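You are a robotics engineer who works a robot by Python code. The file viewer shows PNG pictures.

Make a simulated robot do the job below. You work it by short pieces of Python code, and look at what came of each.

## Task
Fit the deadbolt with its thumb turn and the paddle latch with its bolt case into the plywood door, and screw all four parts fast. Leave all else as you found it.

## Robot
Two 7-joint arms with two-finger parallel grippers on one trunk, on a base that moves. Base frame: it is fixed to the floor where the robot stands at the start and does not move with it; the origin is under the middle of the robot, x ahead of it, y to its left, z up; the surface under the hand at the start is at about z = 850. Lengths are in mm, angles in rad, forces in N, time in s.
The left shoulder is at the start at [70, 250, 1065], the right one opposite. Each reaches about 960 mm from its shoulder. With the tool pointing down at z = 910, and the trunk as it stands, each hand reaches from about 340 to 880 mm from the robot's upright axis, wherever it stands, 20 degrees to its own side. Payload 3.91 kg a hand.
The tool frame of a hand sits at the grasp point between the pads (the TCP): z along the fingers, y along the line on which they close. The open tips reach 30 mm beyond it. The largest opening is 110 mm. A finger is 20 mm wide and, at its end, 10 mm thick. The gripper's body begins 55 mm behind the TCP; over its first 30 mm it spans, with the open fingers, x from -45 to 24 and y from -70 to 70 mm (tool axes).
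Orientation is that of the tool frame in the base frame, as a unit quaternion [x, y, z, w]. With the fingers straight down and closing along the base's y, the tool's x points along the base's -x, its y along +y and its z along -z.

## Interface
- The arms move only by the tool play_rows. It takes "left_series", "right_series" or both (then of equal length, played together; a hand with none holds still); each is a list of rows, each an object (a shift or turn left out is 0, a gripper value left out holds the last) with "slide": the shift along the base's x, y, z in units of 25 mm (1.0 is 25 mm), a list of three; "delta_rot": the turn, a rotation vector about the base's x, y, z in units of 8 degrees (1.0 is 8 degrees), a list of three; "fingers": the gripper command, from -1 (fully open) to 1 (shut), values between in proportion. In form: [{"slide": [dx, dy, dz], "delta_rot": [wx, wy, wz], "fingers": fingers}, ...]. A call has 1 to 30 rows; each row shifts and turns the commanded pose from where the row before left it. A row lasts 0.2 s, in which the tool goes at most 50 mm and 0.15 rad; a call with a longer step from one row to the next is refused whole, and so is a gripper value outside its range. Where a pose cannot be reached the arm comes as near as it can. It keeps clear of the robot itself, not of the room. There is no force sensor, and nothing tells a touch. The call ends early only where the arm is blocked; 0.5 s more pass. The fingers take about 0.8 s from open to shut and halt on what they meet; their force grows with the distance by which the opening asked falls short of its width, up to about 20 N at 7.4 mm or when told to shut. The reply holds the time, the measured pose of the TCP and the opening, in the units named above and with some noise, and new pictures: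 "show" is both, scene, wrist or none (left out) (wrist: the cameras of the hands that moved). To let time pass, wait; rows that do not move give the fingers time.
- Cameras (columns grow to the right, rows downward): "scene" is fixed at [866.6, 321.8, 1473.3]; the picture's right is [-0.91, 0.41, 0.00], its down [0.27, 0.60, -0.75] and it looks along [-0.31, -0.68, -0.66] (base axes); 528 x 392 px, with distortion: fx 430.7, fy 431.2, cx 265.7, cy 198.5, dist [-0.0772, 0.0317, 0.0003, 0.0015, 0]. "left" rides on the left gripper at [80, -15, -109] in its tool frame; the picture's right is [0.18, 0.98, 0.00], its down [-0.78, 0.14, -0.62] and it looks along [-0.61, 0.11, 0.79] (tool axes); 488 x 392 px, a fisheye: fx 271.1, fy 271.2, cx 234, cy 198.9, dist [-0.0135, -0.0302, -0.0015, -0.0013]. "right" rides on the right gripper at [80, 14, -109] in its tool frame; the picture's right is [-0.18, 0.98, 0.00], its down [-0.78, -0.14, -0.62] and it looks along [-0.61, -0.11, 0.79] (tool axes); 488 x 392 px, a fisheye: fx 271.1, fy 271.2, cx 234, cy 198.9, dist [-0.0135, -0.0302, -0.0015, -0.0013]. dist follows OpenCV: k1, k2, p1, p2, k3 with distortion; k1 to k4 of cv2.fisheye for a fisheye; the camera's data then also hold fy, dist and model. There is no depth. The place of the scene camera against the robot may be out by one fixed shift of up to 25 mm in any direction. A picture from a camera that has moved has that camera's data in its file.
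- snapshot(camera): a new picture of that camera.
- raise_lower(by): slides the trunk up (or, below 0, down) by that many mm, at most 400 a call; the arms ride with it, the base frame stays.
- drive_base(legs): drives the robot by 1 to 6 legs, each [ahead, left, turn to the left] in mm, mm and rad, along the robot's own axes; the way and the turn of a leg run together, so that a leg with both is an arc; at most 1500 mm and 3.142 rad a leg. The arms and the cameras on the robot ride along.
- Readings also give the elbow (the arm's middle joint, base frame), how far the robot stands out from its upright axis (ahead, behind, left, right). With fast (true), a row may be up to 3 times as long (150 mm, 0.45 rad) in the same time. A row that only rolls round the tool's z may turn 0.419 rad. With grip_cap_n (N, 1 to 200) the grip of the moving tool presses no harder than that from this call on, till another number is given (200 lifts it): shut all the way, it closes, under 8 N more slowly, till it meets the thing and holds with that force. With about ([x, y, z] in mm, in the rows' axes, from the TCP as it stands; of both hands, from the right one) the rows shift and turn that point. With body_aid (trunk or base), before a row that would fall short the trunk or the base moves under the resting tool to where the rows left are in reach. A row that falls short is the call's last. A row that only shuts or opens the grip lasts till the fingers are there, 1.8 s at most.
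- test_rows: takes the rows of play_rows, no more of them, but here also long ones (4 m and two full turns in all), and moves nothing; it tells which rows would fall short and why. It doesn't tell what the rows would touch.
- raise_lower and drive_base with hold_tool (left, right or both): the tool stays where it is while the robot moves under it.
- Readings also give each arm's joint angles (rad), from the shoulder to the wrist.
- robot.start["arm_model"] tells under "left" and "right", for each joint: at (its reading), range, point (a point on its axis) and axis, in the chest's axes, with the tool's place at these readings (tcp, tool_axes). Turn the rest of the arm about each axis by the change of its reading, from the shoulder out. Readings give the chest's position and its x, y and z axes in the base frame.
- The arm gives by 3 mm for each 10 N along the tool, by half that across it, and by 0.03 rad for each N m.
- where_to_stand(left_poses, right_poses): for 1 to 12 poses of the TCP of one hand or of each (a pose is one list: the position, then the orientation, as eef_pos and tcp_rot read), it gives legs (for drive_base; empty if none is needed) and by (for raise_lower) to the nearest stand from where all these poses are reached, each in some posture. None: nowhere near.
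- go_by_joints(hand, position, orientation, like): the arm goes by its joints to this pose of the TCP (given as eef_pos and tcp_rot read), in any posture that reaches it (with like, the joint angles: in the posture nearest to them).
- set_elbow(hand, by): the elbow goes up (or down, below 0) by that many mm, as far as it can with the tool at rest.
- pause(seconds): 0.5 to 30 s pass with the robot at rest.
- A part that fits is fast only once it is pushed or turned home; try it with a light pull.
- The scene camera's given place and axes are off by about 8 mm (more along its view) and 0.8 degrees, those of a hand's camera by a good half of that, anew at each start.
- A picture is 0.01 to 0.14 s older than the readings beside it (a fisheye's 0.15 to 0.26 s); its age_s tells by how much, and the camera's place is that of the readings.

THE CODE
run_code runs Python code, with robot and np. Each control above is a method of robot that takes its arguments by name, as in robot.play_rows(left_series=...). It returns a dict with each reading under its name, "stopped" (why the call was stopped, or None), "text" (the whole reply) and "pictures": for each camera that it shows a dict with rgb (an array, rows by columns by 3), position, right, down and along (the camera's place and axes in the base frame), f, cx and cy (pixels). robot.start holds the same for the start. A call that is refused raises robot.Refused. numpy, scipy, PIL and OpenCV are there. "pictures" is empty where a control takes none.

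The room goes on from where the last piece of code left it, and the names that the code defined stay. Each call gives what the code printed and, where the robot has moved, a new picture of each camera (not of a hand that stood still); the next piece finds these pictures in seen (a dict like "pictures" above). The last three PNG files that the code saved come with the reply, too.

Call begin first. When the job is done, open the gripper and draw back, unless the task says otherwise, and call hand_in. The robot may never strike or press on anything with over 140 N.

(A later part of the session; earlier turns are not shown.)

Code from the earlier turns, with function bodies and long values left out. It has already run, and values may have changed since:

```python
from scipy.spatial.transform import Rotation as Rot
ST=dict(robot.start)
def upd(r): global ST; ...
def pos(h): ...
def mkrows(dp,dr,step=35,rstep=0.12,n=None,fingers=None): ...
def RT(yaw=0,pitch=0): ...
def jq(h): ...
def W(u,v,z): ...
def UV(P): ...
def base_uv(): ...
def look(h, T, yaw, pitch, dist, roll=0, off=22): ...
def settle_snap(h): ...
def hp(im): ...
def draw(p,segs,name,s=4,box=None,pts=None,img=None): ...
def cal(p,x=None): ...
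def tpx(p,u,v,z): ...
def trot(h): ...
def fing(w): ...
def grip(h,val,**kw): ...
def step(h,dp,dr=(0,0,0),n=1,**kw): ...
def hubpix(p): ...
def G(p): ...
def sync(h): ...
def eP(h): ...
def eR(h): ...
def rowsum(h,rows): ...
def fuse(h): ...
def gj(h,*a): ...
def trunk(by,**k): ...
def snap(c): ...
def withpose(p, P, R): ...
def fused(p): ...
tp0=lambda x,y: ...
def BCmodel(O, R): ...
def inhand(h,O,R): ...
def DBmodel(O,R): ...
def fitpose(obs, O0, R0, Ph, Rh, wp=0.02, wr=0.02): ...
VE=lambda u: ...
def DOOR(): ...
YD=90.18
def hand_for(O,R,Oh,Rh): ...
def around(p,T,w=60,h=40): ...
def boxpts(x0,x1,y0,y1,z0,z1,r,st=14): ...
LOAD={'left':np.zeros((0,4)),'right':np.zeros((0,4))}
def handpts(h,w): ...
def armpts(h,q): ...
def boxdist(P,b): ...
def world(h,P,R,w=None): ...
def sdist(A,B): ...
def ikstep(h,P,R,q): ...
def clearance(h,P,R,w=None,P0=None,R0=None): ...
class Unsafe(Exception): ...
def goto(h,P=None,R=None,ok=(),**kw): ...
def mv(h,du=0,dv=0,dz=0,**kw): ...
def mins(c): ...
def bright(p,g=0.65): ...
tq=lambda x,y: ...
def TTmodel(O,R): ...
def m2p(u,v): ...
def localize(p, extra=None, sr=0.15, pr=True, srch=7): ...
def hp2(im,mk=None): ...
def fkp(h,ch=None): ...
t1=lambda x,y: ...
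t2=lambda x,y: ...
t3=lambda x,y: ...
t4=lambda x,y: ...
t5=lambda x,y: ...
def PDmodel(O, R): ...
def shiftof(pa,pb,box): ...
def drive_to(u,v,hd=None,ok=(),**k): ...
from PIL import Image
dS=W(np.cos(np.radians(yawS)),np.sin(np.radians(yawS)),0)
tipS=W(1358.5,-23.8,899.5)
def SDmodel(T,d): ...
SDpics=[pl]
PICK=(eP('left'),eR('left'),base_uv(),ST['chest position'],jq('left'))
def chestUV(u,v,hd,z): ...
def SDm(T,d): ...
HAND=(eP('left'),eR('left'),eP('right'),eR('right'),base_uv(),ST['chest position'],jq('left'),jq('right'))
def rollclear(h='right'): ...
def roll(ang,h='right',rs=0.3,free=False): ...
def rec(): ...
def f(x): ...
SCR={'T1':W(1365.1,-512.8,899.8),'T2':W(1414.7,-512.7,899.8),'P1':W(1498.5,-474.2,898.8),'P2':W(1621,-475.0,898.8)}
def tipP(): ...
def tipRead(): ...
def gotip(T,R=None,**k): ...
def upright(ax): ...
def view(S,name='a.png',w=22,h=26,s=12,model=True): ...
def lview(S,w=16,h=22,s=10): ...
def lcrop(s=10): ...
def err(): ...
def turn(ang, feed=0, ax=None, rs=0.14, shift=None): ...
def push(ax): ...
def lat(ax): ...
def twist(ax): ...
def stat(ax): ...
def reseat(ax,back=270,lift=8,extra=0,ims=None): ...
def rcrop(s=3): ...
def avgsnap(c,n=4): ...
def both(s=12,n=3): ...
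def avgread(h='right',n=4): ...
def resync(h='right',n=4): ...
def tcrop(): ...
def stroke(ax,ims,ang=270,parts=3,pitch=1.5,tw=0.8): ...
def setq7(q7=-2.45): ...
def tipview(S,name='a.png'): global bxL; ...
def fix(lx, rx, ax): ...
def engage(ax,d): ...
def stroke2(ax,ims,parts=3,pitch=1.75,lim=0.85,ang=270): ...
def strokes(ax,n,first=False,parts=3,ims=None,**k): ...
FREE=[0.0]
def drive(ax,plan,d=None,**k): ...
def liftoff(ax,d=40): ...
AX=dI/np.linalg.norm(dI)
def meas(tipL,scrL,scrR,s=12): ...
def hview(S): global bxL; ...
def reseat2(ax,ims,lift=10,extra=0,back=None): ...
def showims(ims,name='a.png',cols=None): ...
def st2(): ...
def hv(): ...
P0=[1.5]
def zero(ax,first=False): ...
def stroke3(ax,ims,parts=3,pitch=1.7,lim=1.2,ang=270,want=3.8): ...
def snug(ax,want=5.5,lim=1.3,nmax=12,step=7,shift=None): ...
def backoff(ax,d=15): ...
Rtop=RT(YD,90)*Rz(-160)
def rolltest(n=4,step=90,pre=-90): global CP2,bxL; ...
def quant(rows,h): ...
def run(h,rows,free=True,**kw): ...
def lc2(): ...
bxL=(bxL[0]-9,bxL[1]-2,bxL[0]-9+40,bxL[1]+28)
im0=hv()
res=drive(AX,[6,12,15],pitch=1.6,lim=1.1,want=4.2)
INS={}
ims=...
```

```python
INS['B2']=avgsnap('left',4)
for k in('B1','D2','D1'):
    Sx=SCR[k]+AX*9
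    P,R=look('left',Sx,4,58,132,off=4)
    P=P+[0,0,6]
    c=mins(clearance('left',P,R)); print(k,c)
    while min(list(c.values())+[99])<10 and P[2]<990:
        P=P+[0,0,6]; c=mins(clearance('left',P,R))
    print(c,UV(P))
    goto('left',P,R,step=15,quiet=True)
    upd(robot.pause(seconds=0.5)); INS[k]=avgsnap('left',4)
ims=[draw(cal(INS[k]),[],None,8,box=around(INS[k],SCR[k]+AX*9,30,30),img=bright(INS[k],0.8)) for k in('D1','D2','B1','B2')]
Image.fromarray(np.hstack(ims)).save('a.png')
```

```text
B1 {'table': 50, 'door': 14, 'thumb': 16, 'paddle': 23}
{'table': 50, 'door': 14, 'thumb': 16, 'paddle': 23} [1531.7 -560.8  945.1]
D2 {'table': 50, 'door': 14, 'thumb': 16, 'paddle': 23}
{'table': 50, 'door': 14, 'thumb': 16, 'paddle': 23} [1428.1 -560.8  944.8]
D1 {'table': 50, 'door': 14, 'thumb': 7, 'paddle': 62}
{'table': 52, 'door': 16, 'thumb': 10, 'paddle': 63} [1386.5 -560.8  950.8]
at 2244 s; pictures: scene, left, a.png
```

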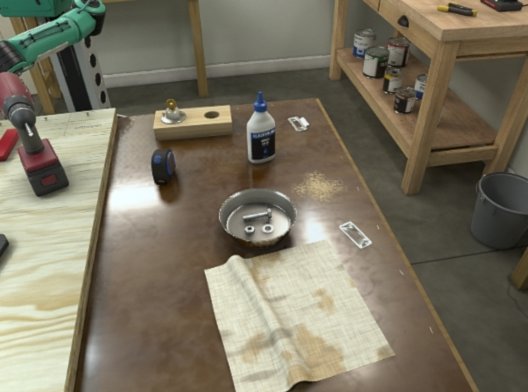

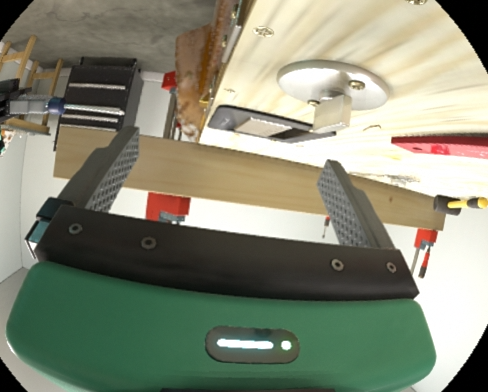

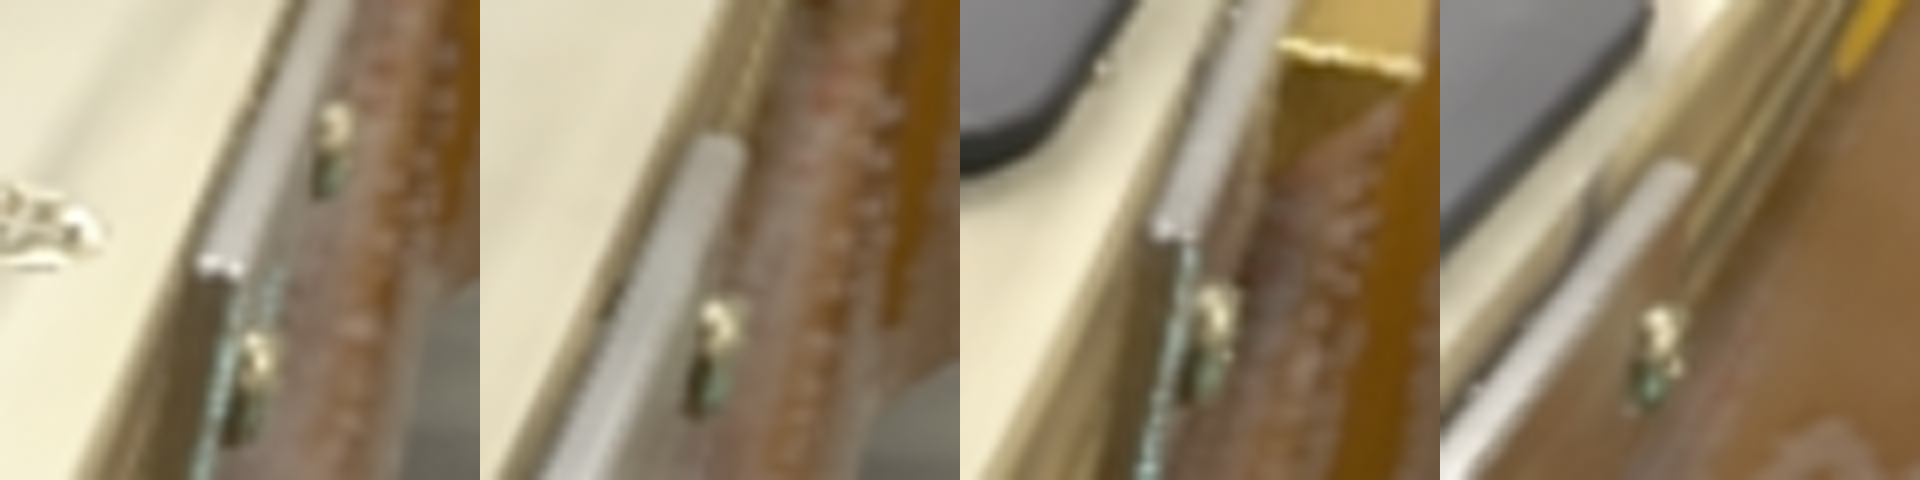

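```python
goto('left',eP('left')+W(0,-20,50),eR('left'),step=20)
for k,Sx,yaw,dist in(('T',W(1389.7,-513,893),80,125),('P1',W(1498.3,-474.5,892),65,165),('P2',W(1621,-475,892),50,195)):
    P,R=look('left',Sx,yaw,78,dist,off=6)
    c=mins(clearance('left',P+[0,0,25],R)); print(k,c,UV(P))
    goto('left',P+[0,0,25],R,step=20,quiet=True)
    c=mins(clearance('left',P,R))
    while min(list(c.values())+[99])<10 and P[2]<1020:
        P=P+[0,0,5]; c=mins(clearance('left',P,R))
    print(c,UV(P))
    goto('left',P,R,step=10,quiet=True)
    upd(robot.pause(seconds=0.5)); INS[k]=avgsnap('left',4)
    goto('left',P+[0,0,25],R,step=20,quiet=True)
ims=[draw(cal(INS[k]),[],None,8,box=around(INS[k],SCR[s]-[0,0,7],30,20),img=bright(INS[k],0.9)) for k,s in(('T','T1'),('T','T2'),('P1','P1'),('P2','P2'))]
Image.fromarray(np.hstack(ims)).save('a.png')
```

```text
left est [1384.6 -580.5 1001. ] read-est [-1.6  0.3 -0.1] rot 0.06 w 109.9
T {'table': 62, 'door': 57, 'thumb': 58} [1374.7 -511.4  961.7]
{'table': 46, 'door': 52, 'stock': 68, 'thumb': 34, 'paddle': 68} [1374.7 -511.4  961.7]
P1 {'table': 55, 'door': 43, 'thumb': 59} [1467.4 -505.2  964.8]
{'table': 35, 'door': 37, 'thumb': 35, 'paddle': 50} [1467.4 -505.2  964.8]
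P2 {'table': 55, 'door': 41, 'thumb': 61, 'paddle': 41} [1564.1 -519.5  968. ]
{'table': 35, 'door': 35, 'thumb': 52, 'paddle': 37} [1564.1 -519.5  968. ]
at 2260 s; pictures: scene, left, a.png
```

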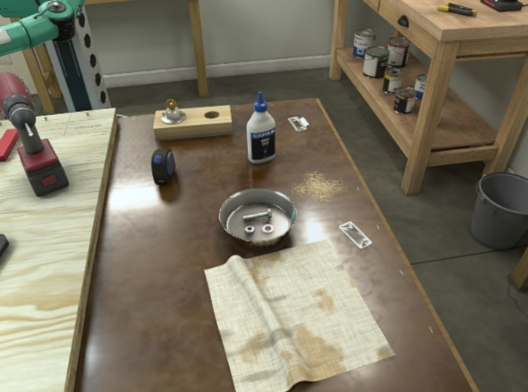

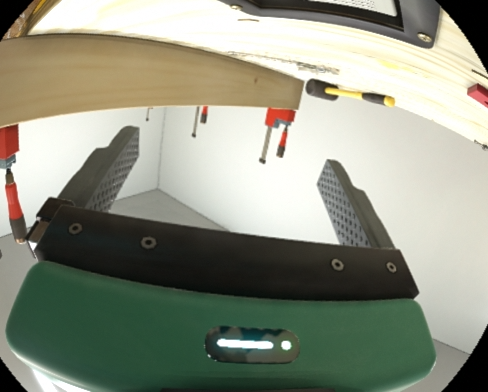

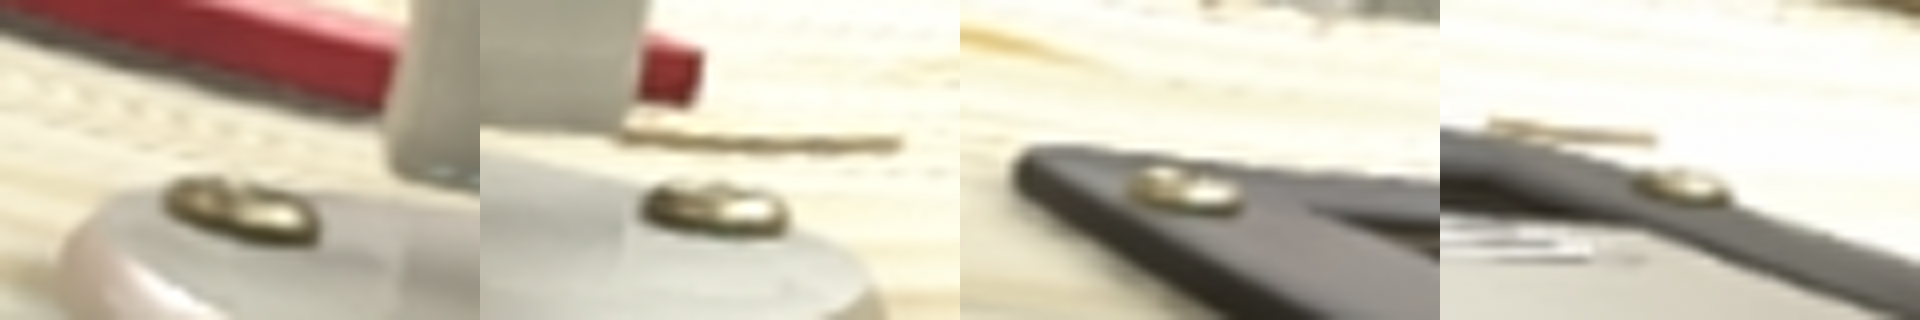

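```python
goto('left',eP('left')+W(-80,-40,60),eR('left'),step=25)
goto('left',W(1200,-720,1050),RT(25,45),step=30)
goto('right',W(1520,-850,900),eR('right'),step=25)
trunk(175)
print(UV(pos('left')),UV(pos('right')),ST['chest position'])
roll(160,rs=0.3,free=True); print(jq('right').round(2),UV(eR('right').apply([1,0,0])))
goto('right',W(1540,-840,1130),RT(YD,45),step=25,rstep=0.08); print(jq('right').round(2),UV(ST['right_elbow']))
goto('right',W(1540,-850,1230),RT(YD,0),step=25,rstep=0.08); print(jq('right').round(2),UV(ST['right_elbow']))
```

```text
left est [1484.8 -559.1 1053.2] read-est [-0.   0.7  0.5] rot 0.10 w 109.9
left est [1201.8 -719.2 1048.7] read-est [ 0.3  0.1 -0.2] rot 0.01 w 109.9
right est [1520.3 -850.1  901.4] read-est [ 0.2 -0.1  1.2] rot 0.03 w 27.9
[1201.1 -719.6 1223.6] [1521.3 -848.7 1074.9] [947.4, -1729.5, 1307.9]
[ 0.2  0.2 -0.7  2.  -0.6 -0.7  0.8] [-0.  0. -1.]
right est [1540.  -839.3 1131.3] read-est [0.  0.3 0.6] rot 0.07 w 27.9
[ 0.7  0.1 -0.6  2.   0.2 -1.7  0.5] [ 1706.8 -1179.7  1006.2]
right est [1540.  -850.3 1231. ] read-est [-0.  -0.1  0.5] rot 0.06 w 27.9
[ 1.4  0.2 -1.1  1.5  1.4 -2.   0.9] [ 1800.5 -1070.   1267.9]
at 2277 s; pictures: scene, right, left
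```

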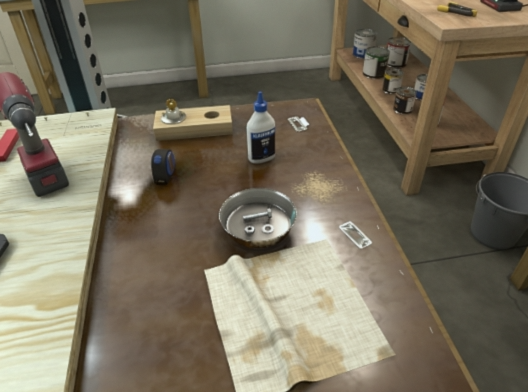

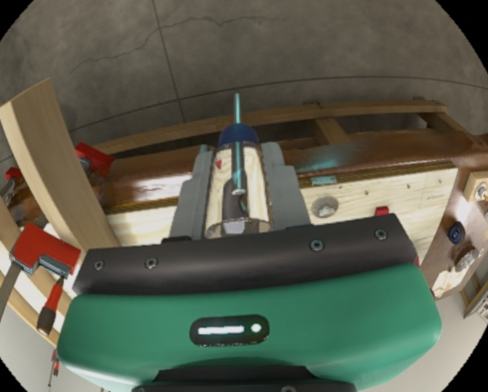

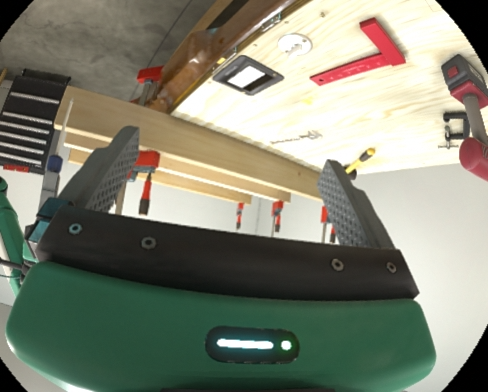

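```python
goto('left',W(1250,-800,1280),RT(5,40),step=25)
bu,bv,bh=base_uv()
drive_to(bu,bv,90)
drive_to(1255,-1053)
print(UV(pos('left')),UV(pos('right')),UV(ST['left_elbow']),UV(ST['right_elbow']))
PLh,RLh,PRh,RRh=HAND[:4]
print(mins(clearance('right',PRh+W(40,0,40),RRh)))
goto('right',PRh+W(40,0,40),RRh,step=25,rstep=0.08)
goto('right',PRh,RRh,step=20)
print(jq('right').round(2),UV(ST['right_elbow']))
grip('left',fing(62))
Ppre=PLh+RLh.apply([30,0,-100])
print(mins(clearance('left',Ppre,RLh)))
goto('left',Ppre,RLh,step=25,rstep=0.08)
pl=settle_snap('left'); pr=snap('right')
T=eP('right')+eR('right').apply([2.8,-0.2,162]); d=eR('right').apply([-0.024,0,-1])
draw(cal(fused(pl)),SDm(T,d),'a.png',4,box=(150,170,350,392),img=bright(pl));
```

```text
left est [1250.8 -801.1 1281.1] read-est [ 0.4 -0.6  0.6] rot 0.06 w 109.9
base [ 1362.3 -1432.7    90.2] stopped None []
base [ 1254.4 -1036.5    90.1] stopped None []
[ 991.4 -459.6 1281.9] [1284.1 -433.7 1229.5] [ 655.4 -781.3 1325.6] [1589.9 -578.4 1266. ]
{}
right est [1348.2 -490.3 1185.7] read-est [-0.  -0.  -0.2] rot 0.03 w 27.9
right est [1308.6 -489.  1146.8] read-est [0.2 1.3 0.9] rot 0.03 w 27.9
[ 1.   0.7 -0.9  1.9  1.6 -1.2  1. ] [1738.  -692.2 1134.9]
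left width 62.4
{}
left est [1173.7 -490.3 1186.1] read-est [ 0.3 -0.2 -0.5] rot 0.02 w 62.4
at 2292 s; pictures: scene, right, left, a.png
```

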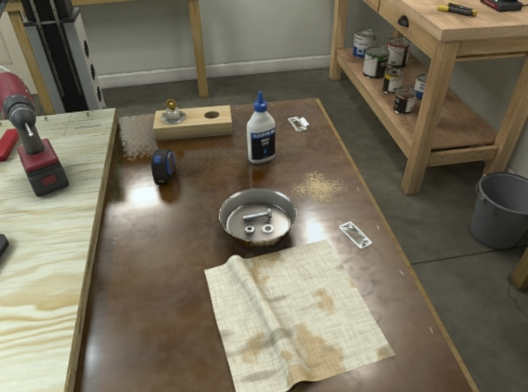

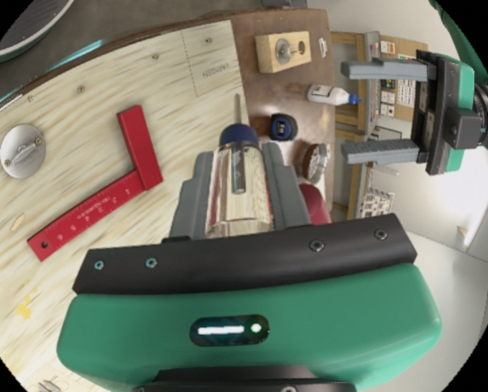

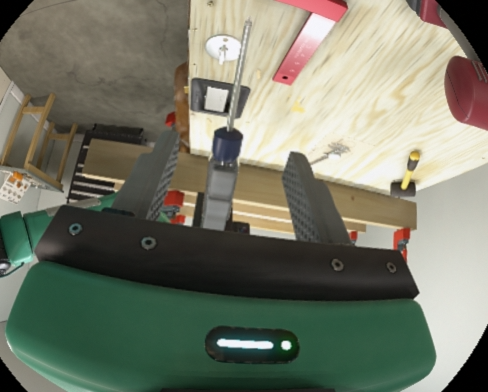

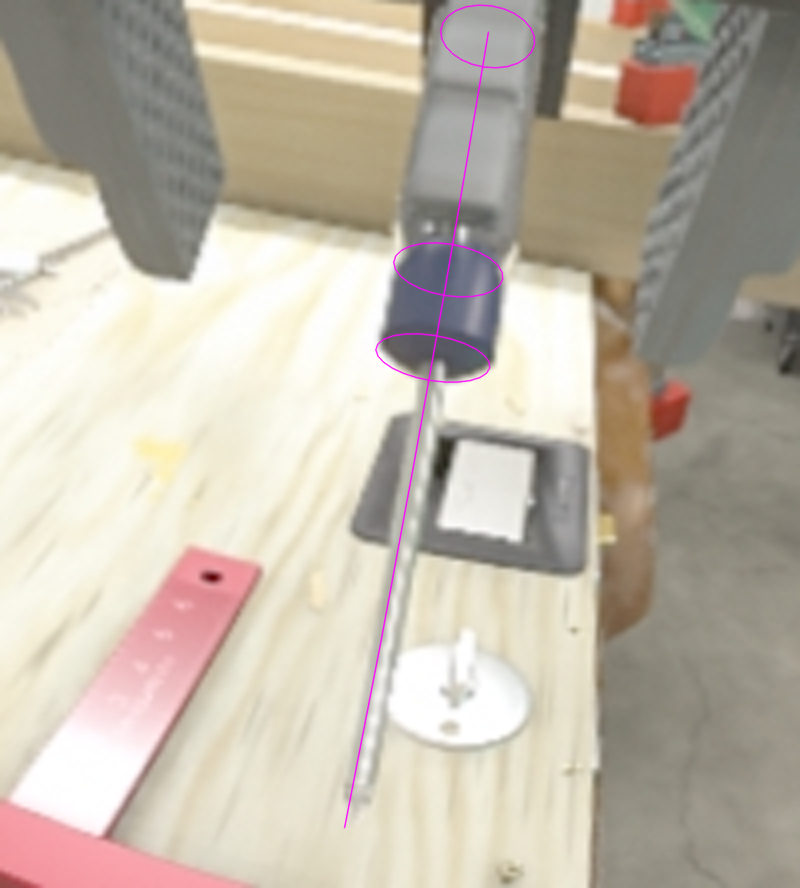

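```python
dt=eR('right').apply([0.036,0,1]); dt/=np.linalg.norm(dt)
RL2=Rot.from_rotvec(np.cross(RLh.apply([1,0,0]),dt))*RLh
C=eP('right')+eR('right').apply([0.65,0,47])
PL2=C-RL2.apply([0,0,20])
LOADsave=LOAD['right'].copy(); LOAD['right']=np.zeros((0,4))
print(mins(clearance('left',PL2,RL2)))
goto('left',PL2+RL2.apply([6,0,-45]),RL2,step=12,ok=('hands',))
goto('left',PL2+RL2.apply([2,0,-15]),RL2,step=6,ok=('hands',))
pl=settle_snap('left'); pr=snap('right')
a=draw(cal(pl),[],None,3,box=(150,130,350,392),img=bright(pl)); b=draw(cal(pr),[],None,3,box=(150,130,350,392),img=bright(pr))
Image.fromarray(np.hstack([a,b])).save('a.png'); print(UV(pos('right')-eP('right')))
```

```text
{'hands': 23}
left est [1226.5 -489.3 1162.6] read-est [ 0.4  0.7 -0. ] rot 0.27 w 62.4
left est [1248.3 -489.5 1142.6] read-est [-0.4  0.4  0.9] rot 0.19 w 62.4
[1.  1.9 1.2]
at 2296 s; pictures: scene, left, a.png
```

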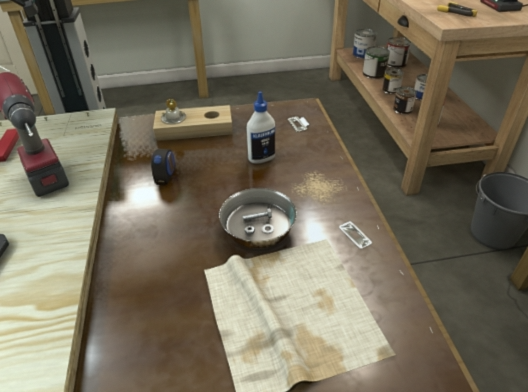

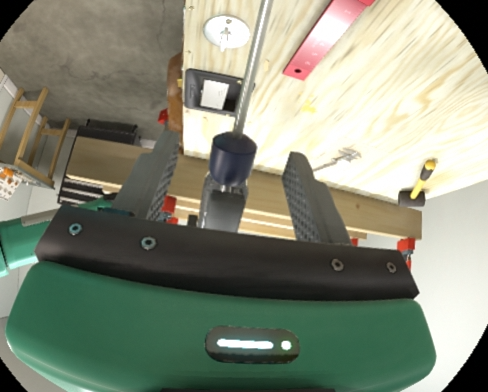

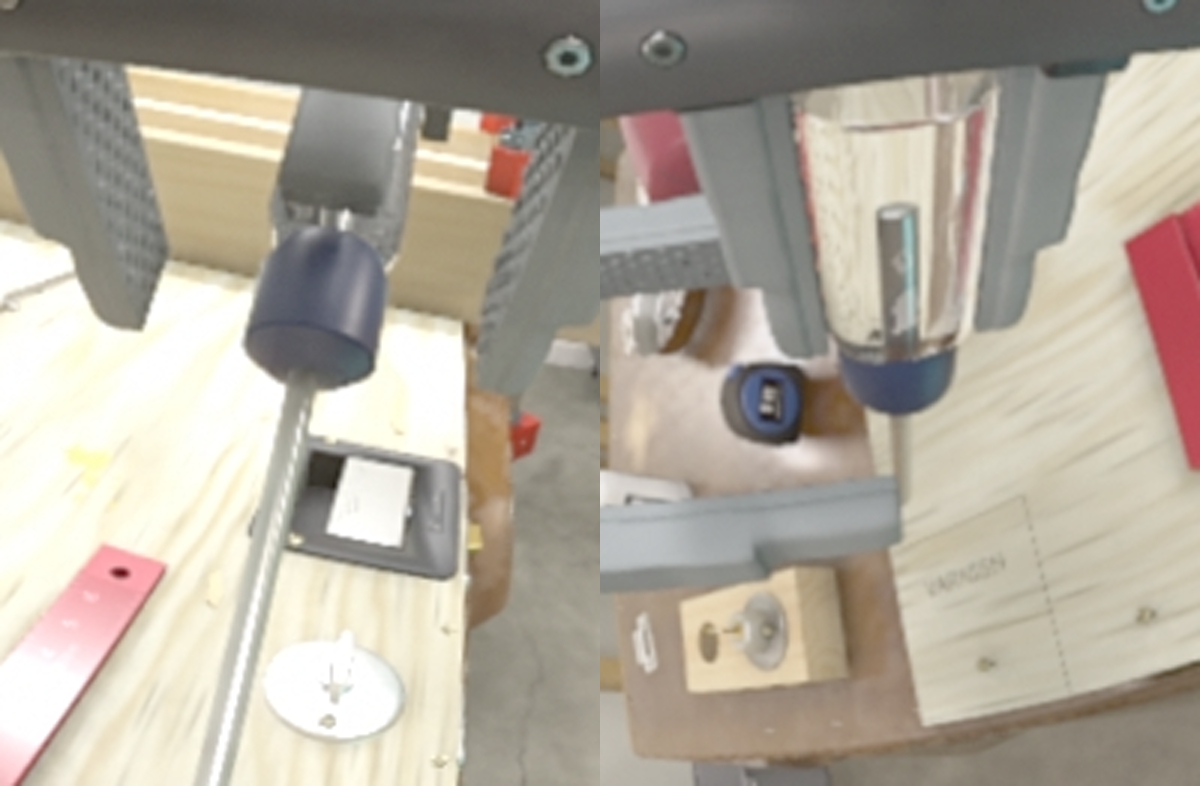

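```python
goto('left',PL2,RL2,step=4,ok=('hands',))
pl=settle_snap('left'); a0=draw(cal(pl),[],None,3,box=(150,130,350,392),img=bright(pl))
grip('left',1,grip_cap_n=200)
pl=settle_snap('left'); pr=snap('right')
a=draw(cal(pl),[],None,3,box=(150,130,350,392),img=bright(pl)); b=draw(cal(pr),[],None,3,box=(150,130,350,392),img=bright(pr))
Image.fromarray(np.hstack([a0,a,b])).save('a.png'); print(UV(pos('right')-eP('right')),UV(pos('left')-eP('left')),ST['right_width'])
```

```text
left est [1259.8 -489.8 1132.5] read-est [ 0.2 -0.3  1.4] rot 0.29 w 62.4
left width 25.8
[0.8 1.5 1.3] [-0.7 -0.6  1.4] 27.9
at 2300 s; pictures: scene, left, a.png
```

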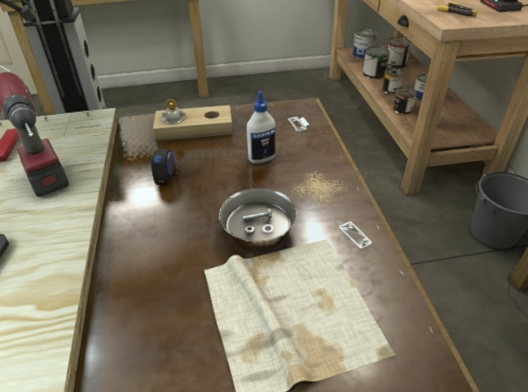

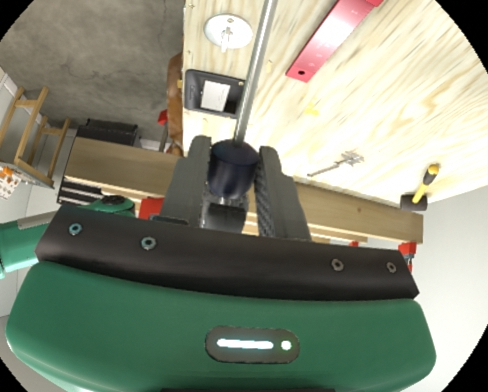

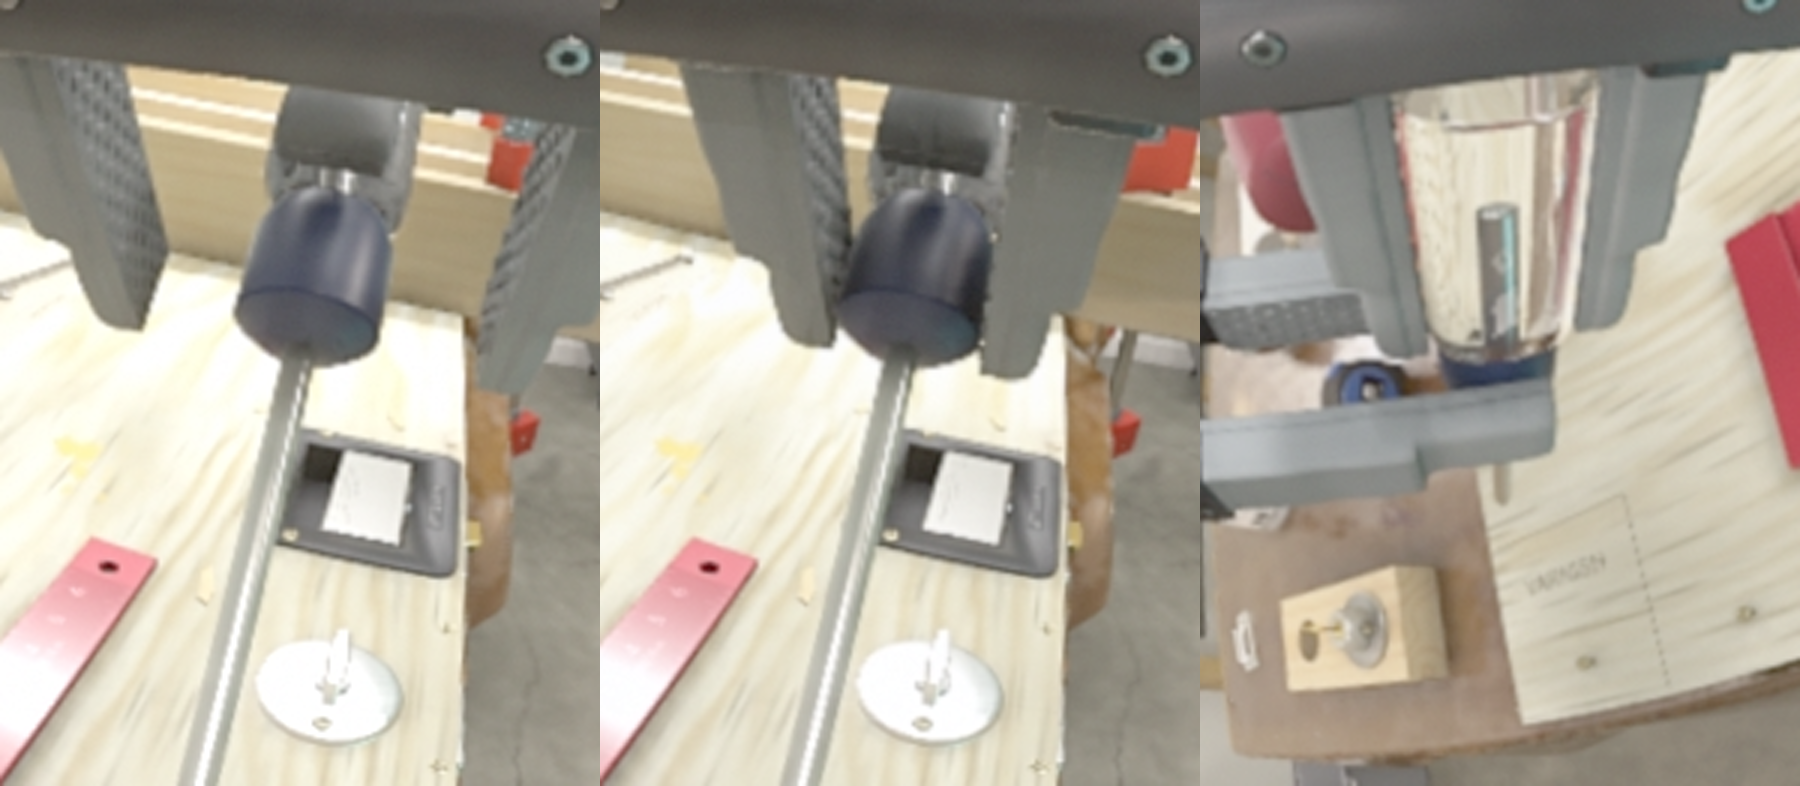

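```python
grip('right',fing(60))
goto('right',eP('right')+eR('right').apply([0,0,-30]),eR('right'),step=6,ok=('hands',))
goto('right',eP('right')+eR('right').apply([0,0,-100]),eR('right'),step=15,ok=('hands',))
LOAD['left']=np.array([[x,0,20,5] for x in(30,50,70,90,105,118)]+[[x,0,20,16] for x in(-20,-40,-60,-75)])
pl=settle_snap('left'); pr=snap('right')
c=draw(cal(pl),[],None,3,box=(150,130,350,392),img=bright(pl)); b=draw(cal(pr),[],None,3,box=(150,130,350,392),img=bright(pr))
Image.fromarray(np.hstack([a,c,b])).save('a.png'); print(ST['left_width'])
```

```text
right width 59.7
right est [1331.1 -488.9 1166.4] read-est [-0.8 -0.   0.6] rot 0.07 w 59.7
right est [1408.1 -488.9 1230.6] read-est [ 0.4 -0.  -0.1] rot 0.06 w 59.7
25.8
at 2305 s; pictures: scene, right, a.png
```

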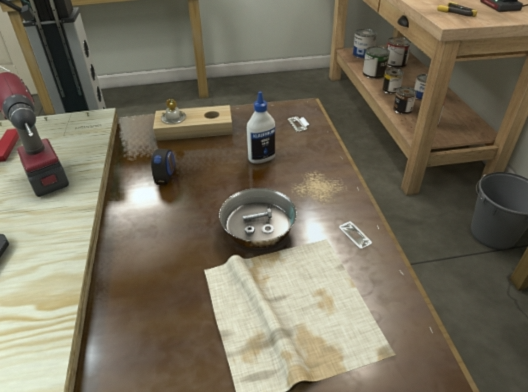

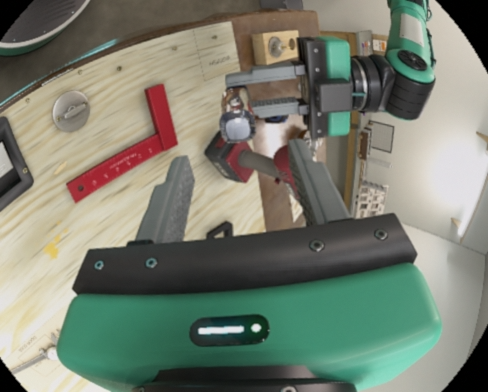

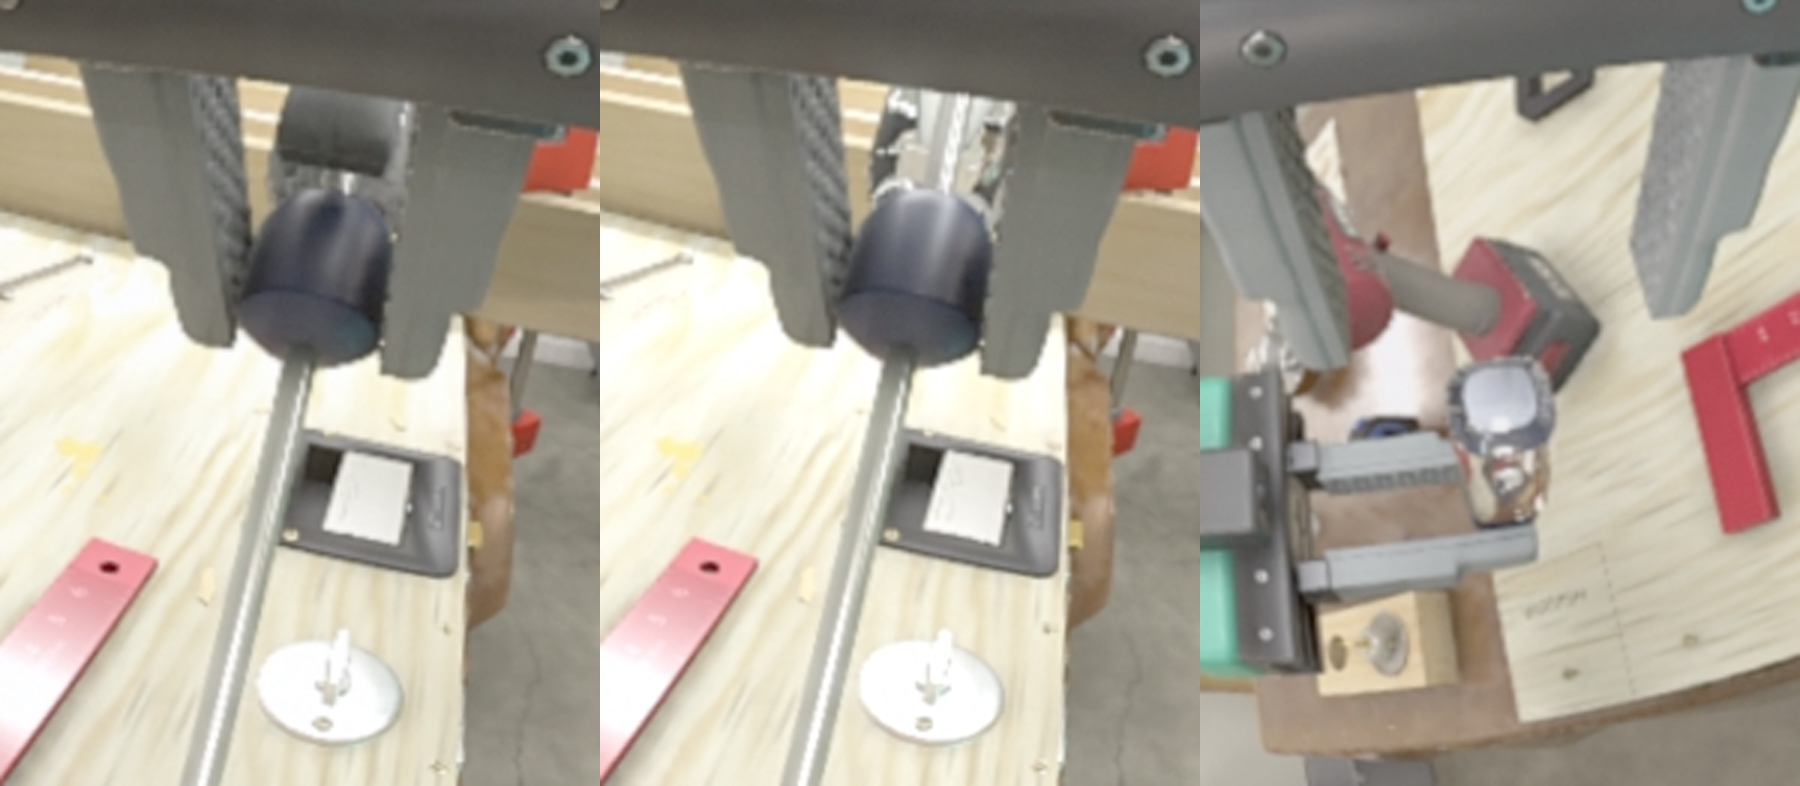

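```python
goto('left',W(1150,-520,1230),RT(10,10),step=25,rstep=0.08)
goto('left',W(930,-510,1230),RT(18,0),step=25,rstep=0.08)
goto('right',W(1400,-590,1350),RT(90,0),step=25,rstep=0.08); grip('right',-1)
print(jq('right').round(2),UV(ST['right_elbow']),jq('left').round(2),UV(ST['left_elbow']),ST['chest position'])
bu,bv,bh=base_uv()
drive_to(bu,bv,42)
drive_to(1323,-935)
print(base_uv(),UV(pos('left')),UV(pos('right')),UV(ST['left_elbow']),UV(ST['right_elbow']))
```

```text
left est [1149.6 -520.2 1231.7] read-est [-0.3 -0.1  1. ] rot 0.12 w 25.8
left est [ 930.  -510.  1228.9] read-est [ 0.  -0.  -0.4] rot 0.05 w 25.8
right est [1399.2 -591.9 1350.4] read-est [-0.3 -0.7  0.1] rot 0.05 w 59.7
right width 109.7
[ 1.9  0.7 -1.3  2.   2.  -1.9  1.4] [1741.6 -665.4 1418.3] [ 1.9  1.1 -1.6  1.9  1.8 -1.7 -0.4] [ 665.3 -768.6 1361.9] [946.6, -1326.3, 1303.6]
base [ 1258.4 -1036.3    42.4] stopped None []
base [1321.5 -941.9   42.7] stopped None []
(np.float64(1321.5012814680563), np.float64(-941.8635214712825), np.float64(42.67386150481876)) [1489.4 -337.4 1227.9] [1747.5 -739.5 1351. ] [1119.2 -319.4 1364.4] [ 1926.4 -1042.9  1419.7]
at 2319 s; pictures: scene, right, left
```

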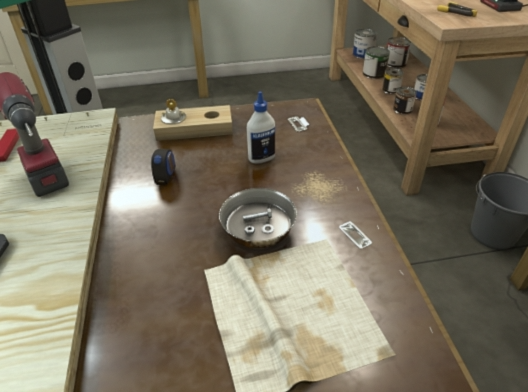

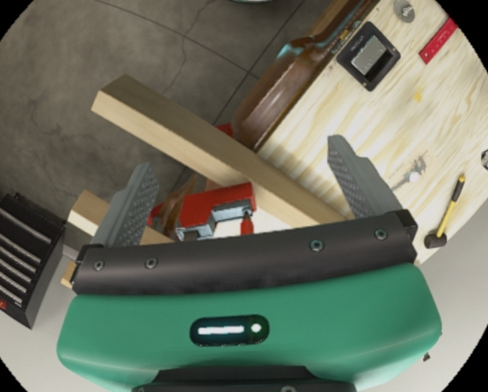

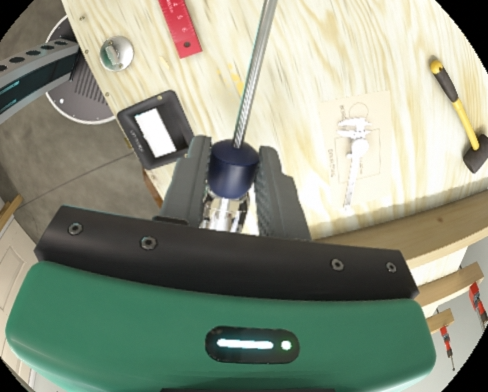

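```python
Pp,Rp=PICK[0],PICK[1]
goto('left',Pp+[0,0,270],Rp,step=25)
print(jq('left').round(2),UV(ST['left_elbow']))
upd(robot.set_elbow(hand='left',by=40)); sync('left')
print(jq('left').round(2),UV(ST['left_elbow']),mins(clearance('left',Pp,Rp)))
goto('left',Pp+[0,0,120],Rp,step=25)
print(jq('left').round(2),UV(ST['left_elbow']),mins(clearance('left',Pp,Rp)))
goto('left',Pp+[0,0,40],Rp,step=20)
goto('left',Pp+[0,0,10],Rp,step=8,ok=('door',))
print(jq('left').round(2),UV(ST['left_elbow']))
pl=settle_snap('left')
Image.fromarray(np.hstack([draw(cal(p),[],None,3,box=(140,130,380,392)) for p in(SDpics[2],pl)])).save('a.png')
```

```text
left est [1461.3  -81.  1189.8] read-est [ 0.3 -0.2  0.1] rot 0.04 w 25.8
[ 1.7  1.  -1.7  1.1  1.6 -1.7 -1.1] [1165.1 -312.1 1345.3]
[ 1.9  0.9 -2.   1.1  1.8 -1.5 -1.1] [1166.8 -318.2 1387.4] {'table': 33, 'door': -3, 'cclamp': 22, 'mallet': 43, 'caliper': 48}
left est [1459.1  -79.7 1039.9] read-est [-0.5  0.2  0.3] rot 0.04 w 25.8
[ 1.7  0.9 -2.1  1.1  1.8 -1.3 -1.1] [1179.1 -313.3 1335.6] {'table': 33, 'door': -3, 'cclamp': 22, 'mallet': 43, 'caliper': 48}
left est [1461.   -81.1  958.3] read-est [ 0.8 -1.  -0.9] rot 0.18 w 25.8
left est [1460.1  -80.2  930. ] read-est [-0.3 -0.3  1.3] rot 0.19 w 25.8
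[ 1.5  0.8 -2.1  1.   1.9 -1.1 -1.2] [1211.8 -307.3 1288.2]
at 2328 s; pictures: scene, left, a.png
```

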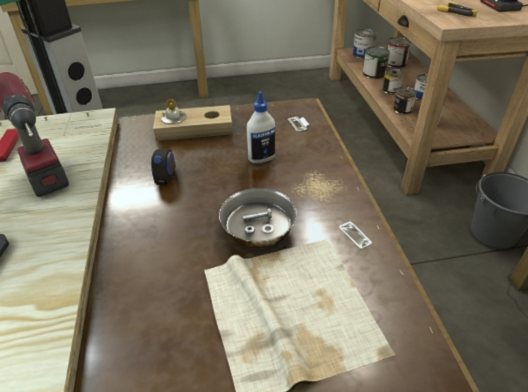

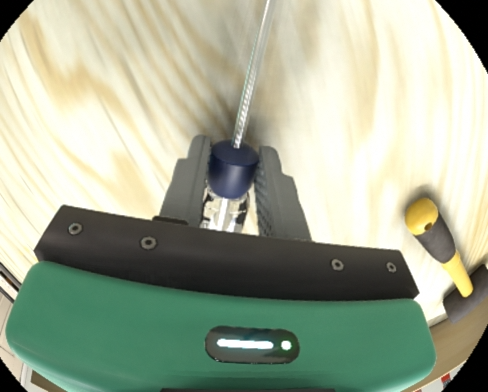

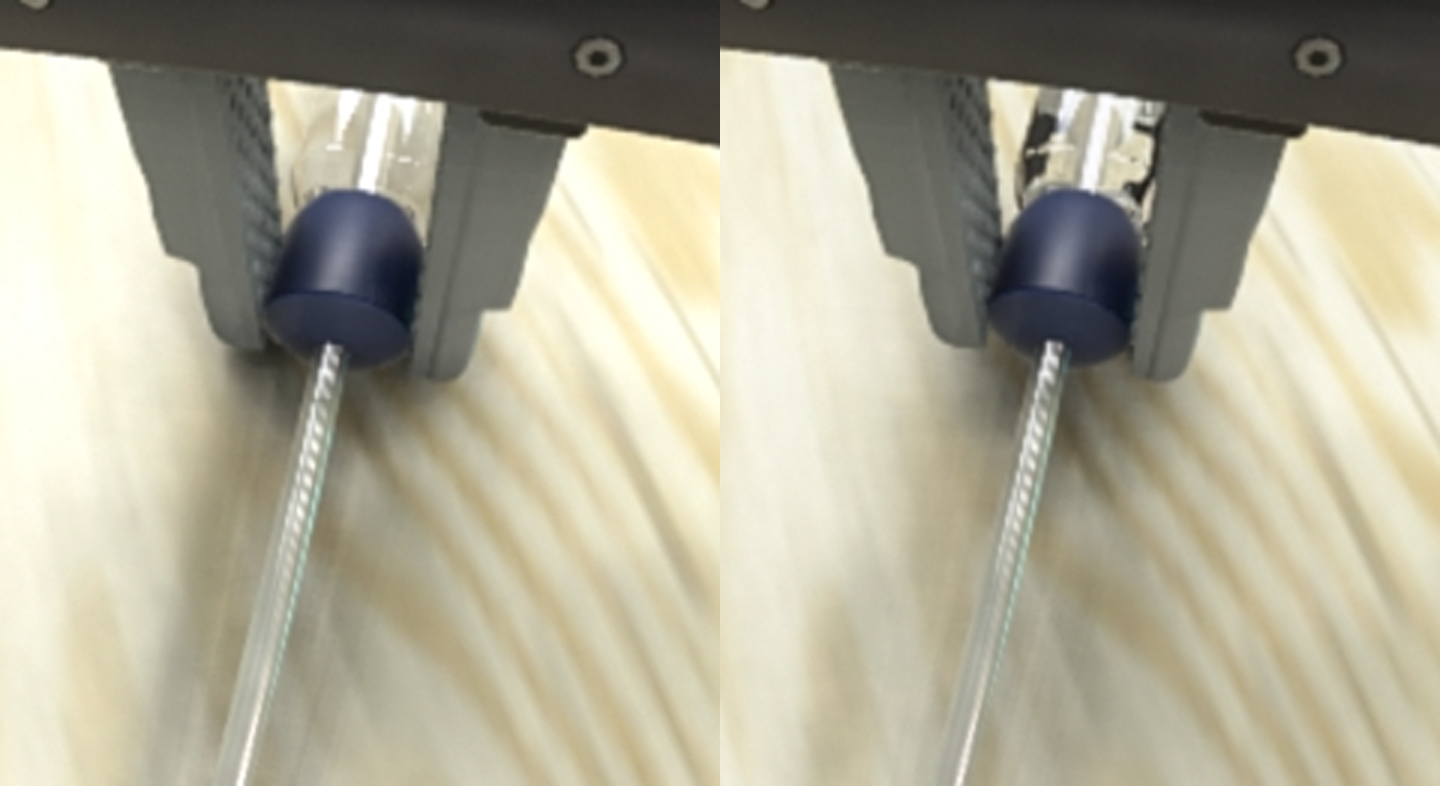

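```python
for dz in(4,1.5,0,-1.2):
    goto('left',Pp+[0,0,dz],Rp,step=2,ok=('door',),free=False)
    if (pos('left')-eP('left'))[2]>2.0: break
pl=settle_snap('left'); a=draw(cal(pl),[],None,3,box=(140,130,380,392))
grip('left',fing(36)); grip('left',fing(55))
pl=settle_snap('left'); b=draw(cal(pl),[],None,3,box=(140,130,380,392))
Image.fromarray(np.hstack([a,b])).save('a.png')
LOAD['left']=np.zeros((0,4))
goto('left',Pp+[0,0,20],Rp,step=5,ok=('door',))
goto('left',Pp+[0,0,54],Rp,step=12)
upd(robot.pause(seconds=1.5)); pl=snap('left')
Image.fromarray(np.hstack([draw(cal(p),SDm(tipS,dS),None,3,box=(140,130,380,392)) for p in(SDpics[0],pl)])).save('b.png')
```

```text
left est [1460.3  -80.1  923.2] read-est [-1.4  0.6  0.5] rot 0.19 w 25.8
left est [1460.2  -80.1  920.7] read-est [0.7 0.4 0.4] rot 0.09 w 25.8
left est [1460.3  -80.1  919.2] read-est [-1.4  1.2  1.9] rot 0.11 w 25.8
left est [1460.3  -80.1  918. ] read-est [-1.4  0.7  2.6] rot 0.37 w 25.8
left width 36.0
left width 55.2
left est [1460.   -79.9  939.1] read-est [-0.6  0.3 -0.1] rot 0.12 w 55.2
left est [1460.2  -80.2  973.1] read-est [-0.  -0.3 -0.2] rot 0.12 w 55.2
at 2339 s; pictures: scene, left, a.png, b.png
```

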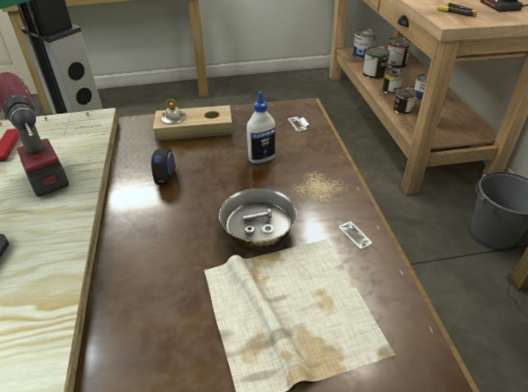

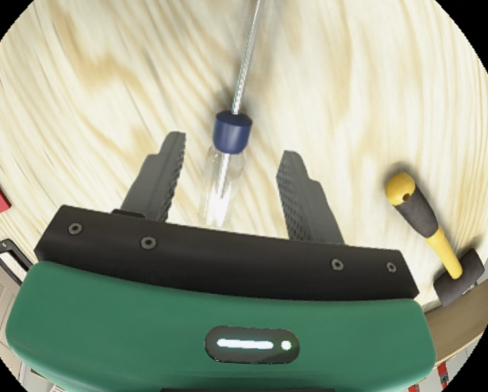

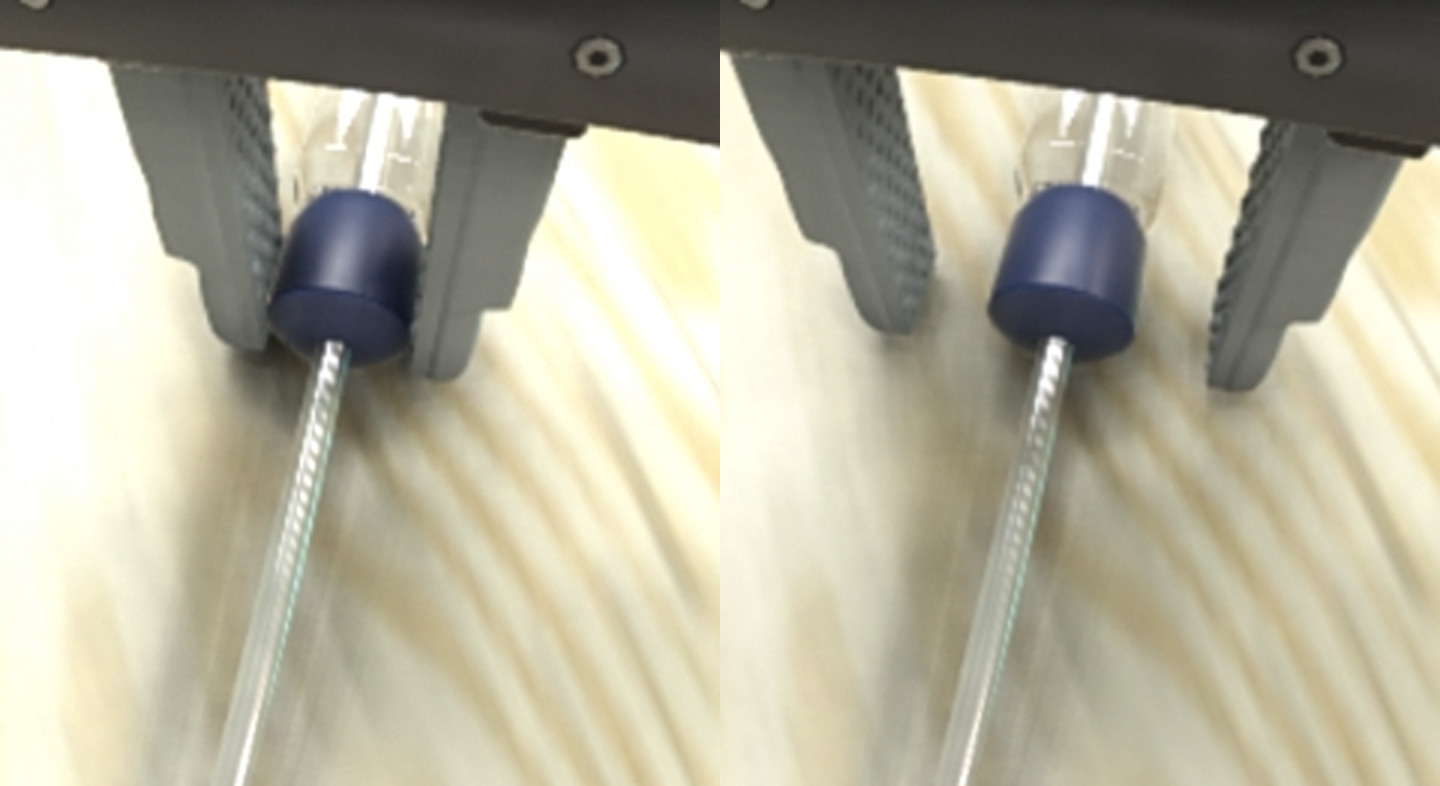

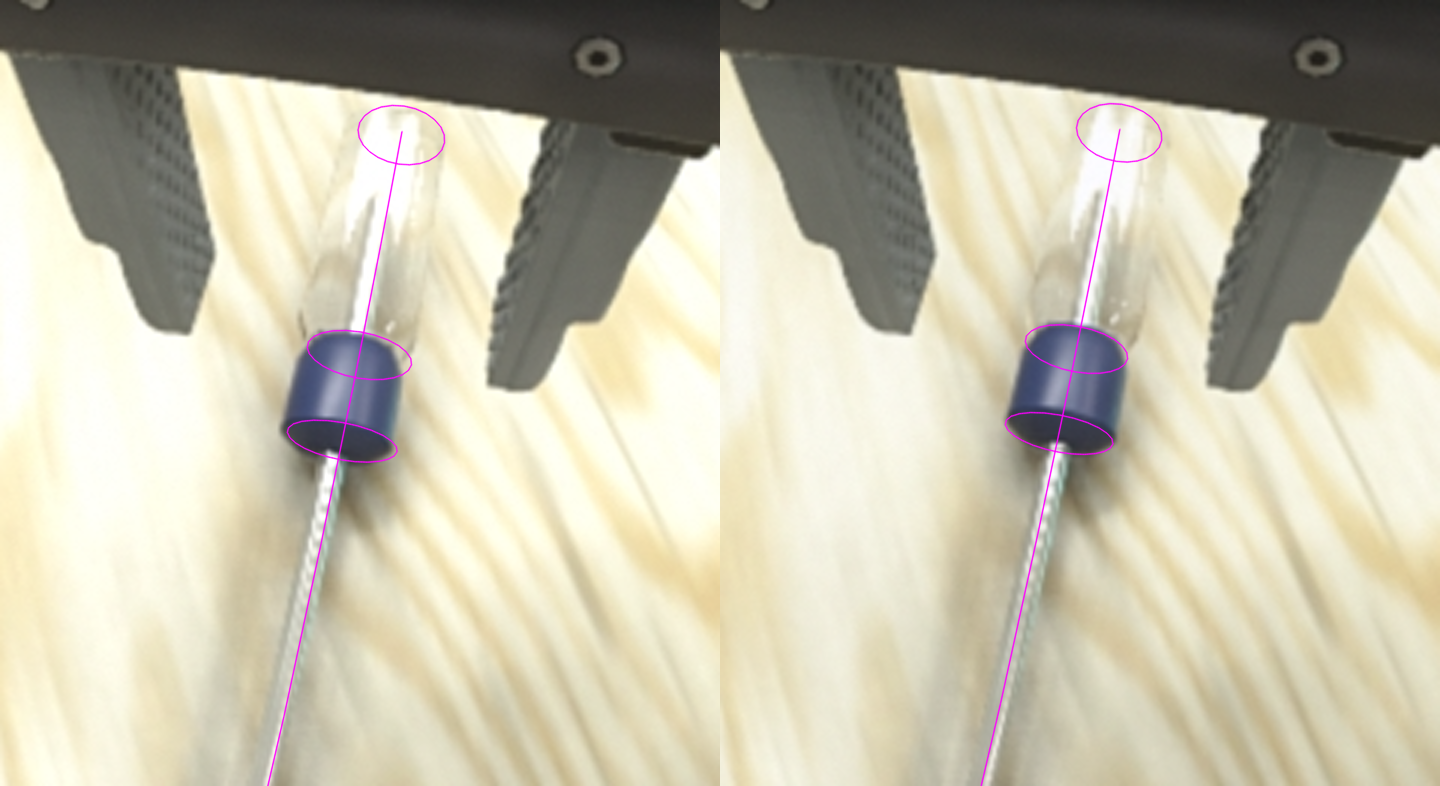

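```python
goto('left',Pp+[0,0,280],Rp,step=25); grip('left',-1)
goto('left',W(1480,-400,1230),RT(42,0),step=30)
drive_to(1290,-1250); bu,bv,bh=base_uv(); drive_to(bu,bv,62)
print(UV(pos('left')),UV(pos('right')))
P,R=look('left',W(1480,-540,880),75,25,300,off=20)
print(UV(P),mins(clearance('left',P,R)))
goto('left',P,R,step=25)
upd(robot.pause(seconds=1)); pl=avgsnap('left',3); ps=snap('scene')
draw(cal(pl),[],'a.png',4,box=(60,170,440,392),img=bright(pl,1.0))
Image.fromarray(np.hstack([robot.start['pictures']['scene']['rgb'],ps['rgb']])).resize((1900,705),Image.LANCZOS).save('b.png')
```

```text
left est [1460.3  -79.8 1200.8] read-est [0.  0.1 0.6] rot 0.03 w 55.2
left width 110.1
left est [1481.3 -399.2 1229.4] read-est [ 0.2  0.1 -0.1] rot 0.04 w 110.1
base [ 1291.8 -1251.4    42.7] stopped None []
base [ 1289.2 -1251.1    62. ] stopped None []
[1263.6 -687.3 1230.4] [1628.1 -922.2 1350.4]
[1441.3 -626.5 1027.2] {}
left est [1440.8 -629.1 1027.6] read-est [-0.1 -0.5  0.1] rot 0.02 w 110.1
at 2355 s; pictures: scene, right, left, a.png, b.png
```

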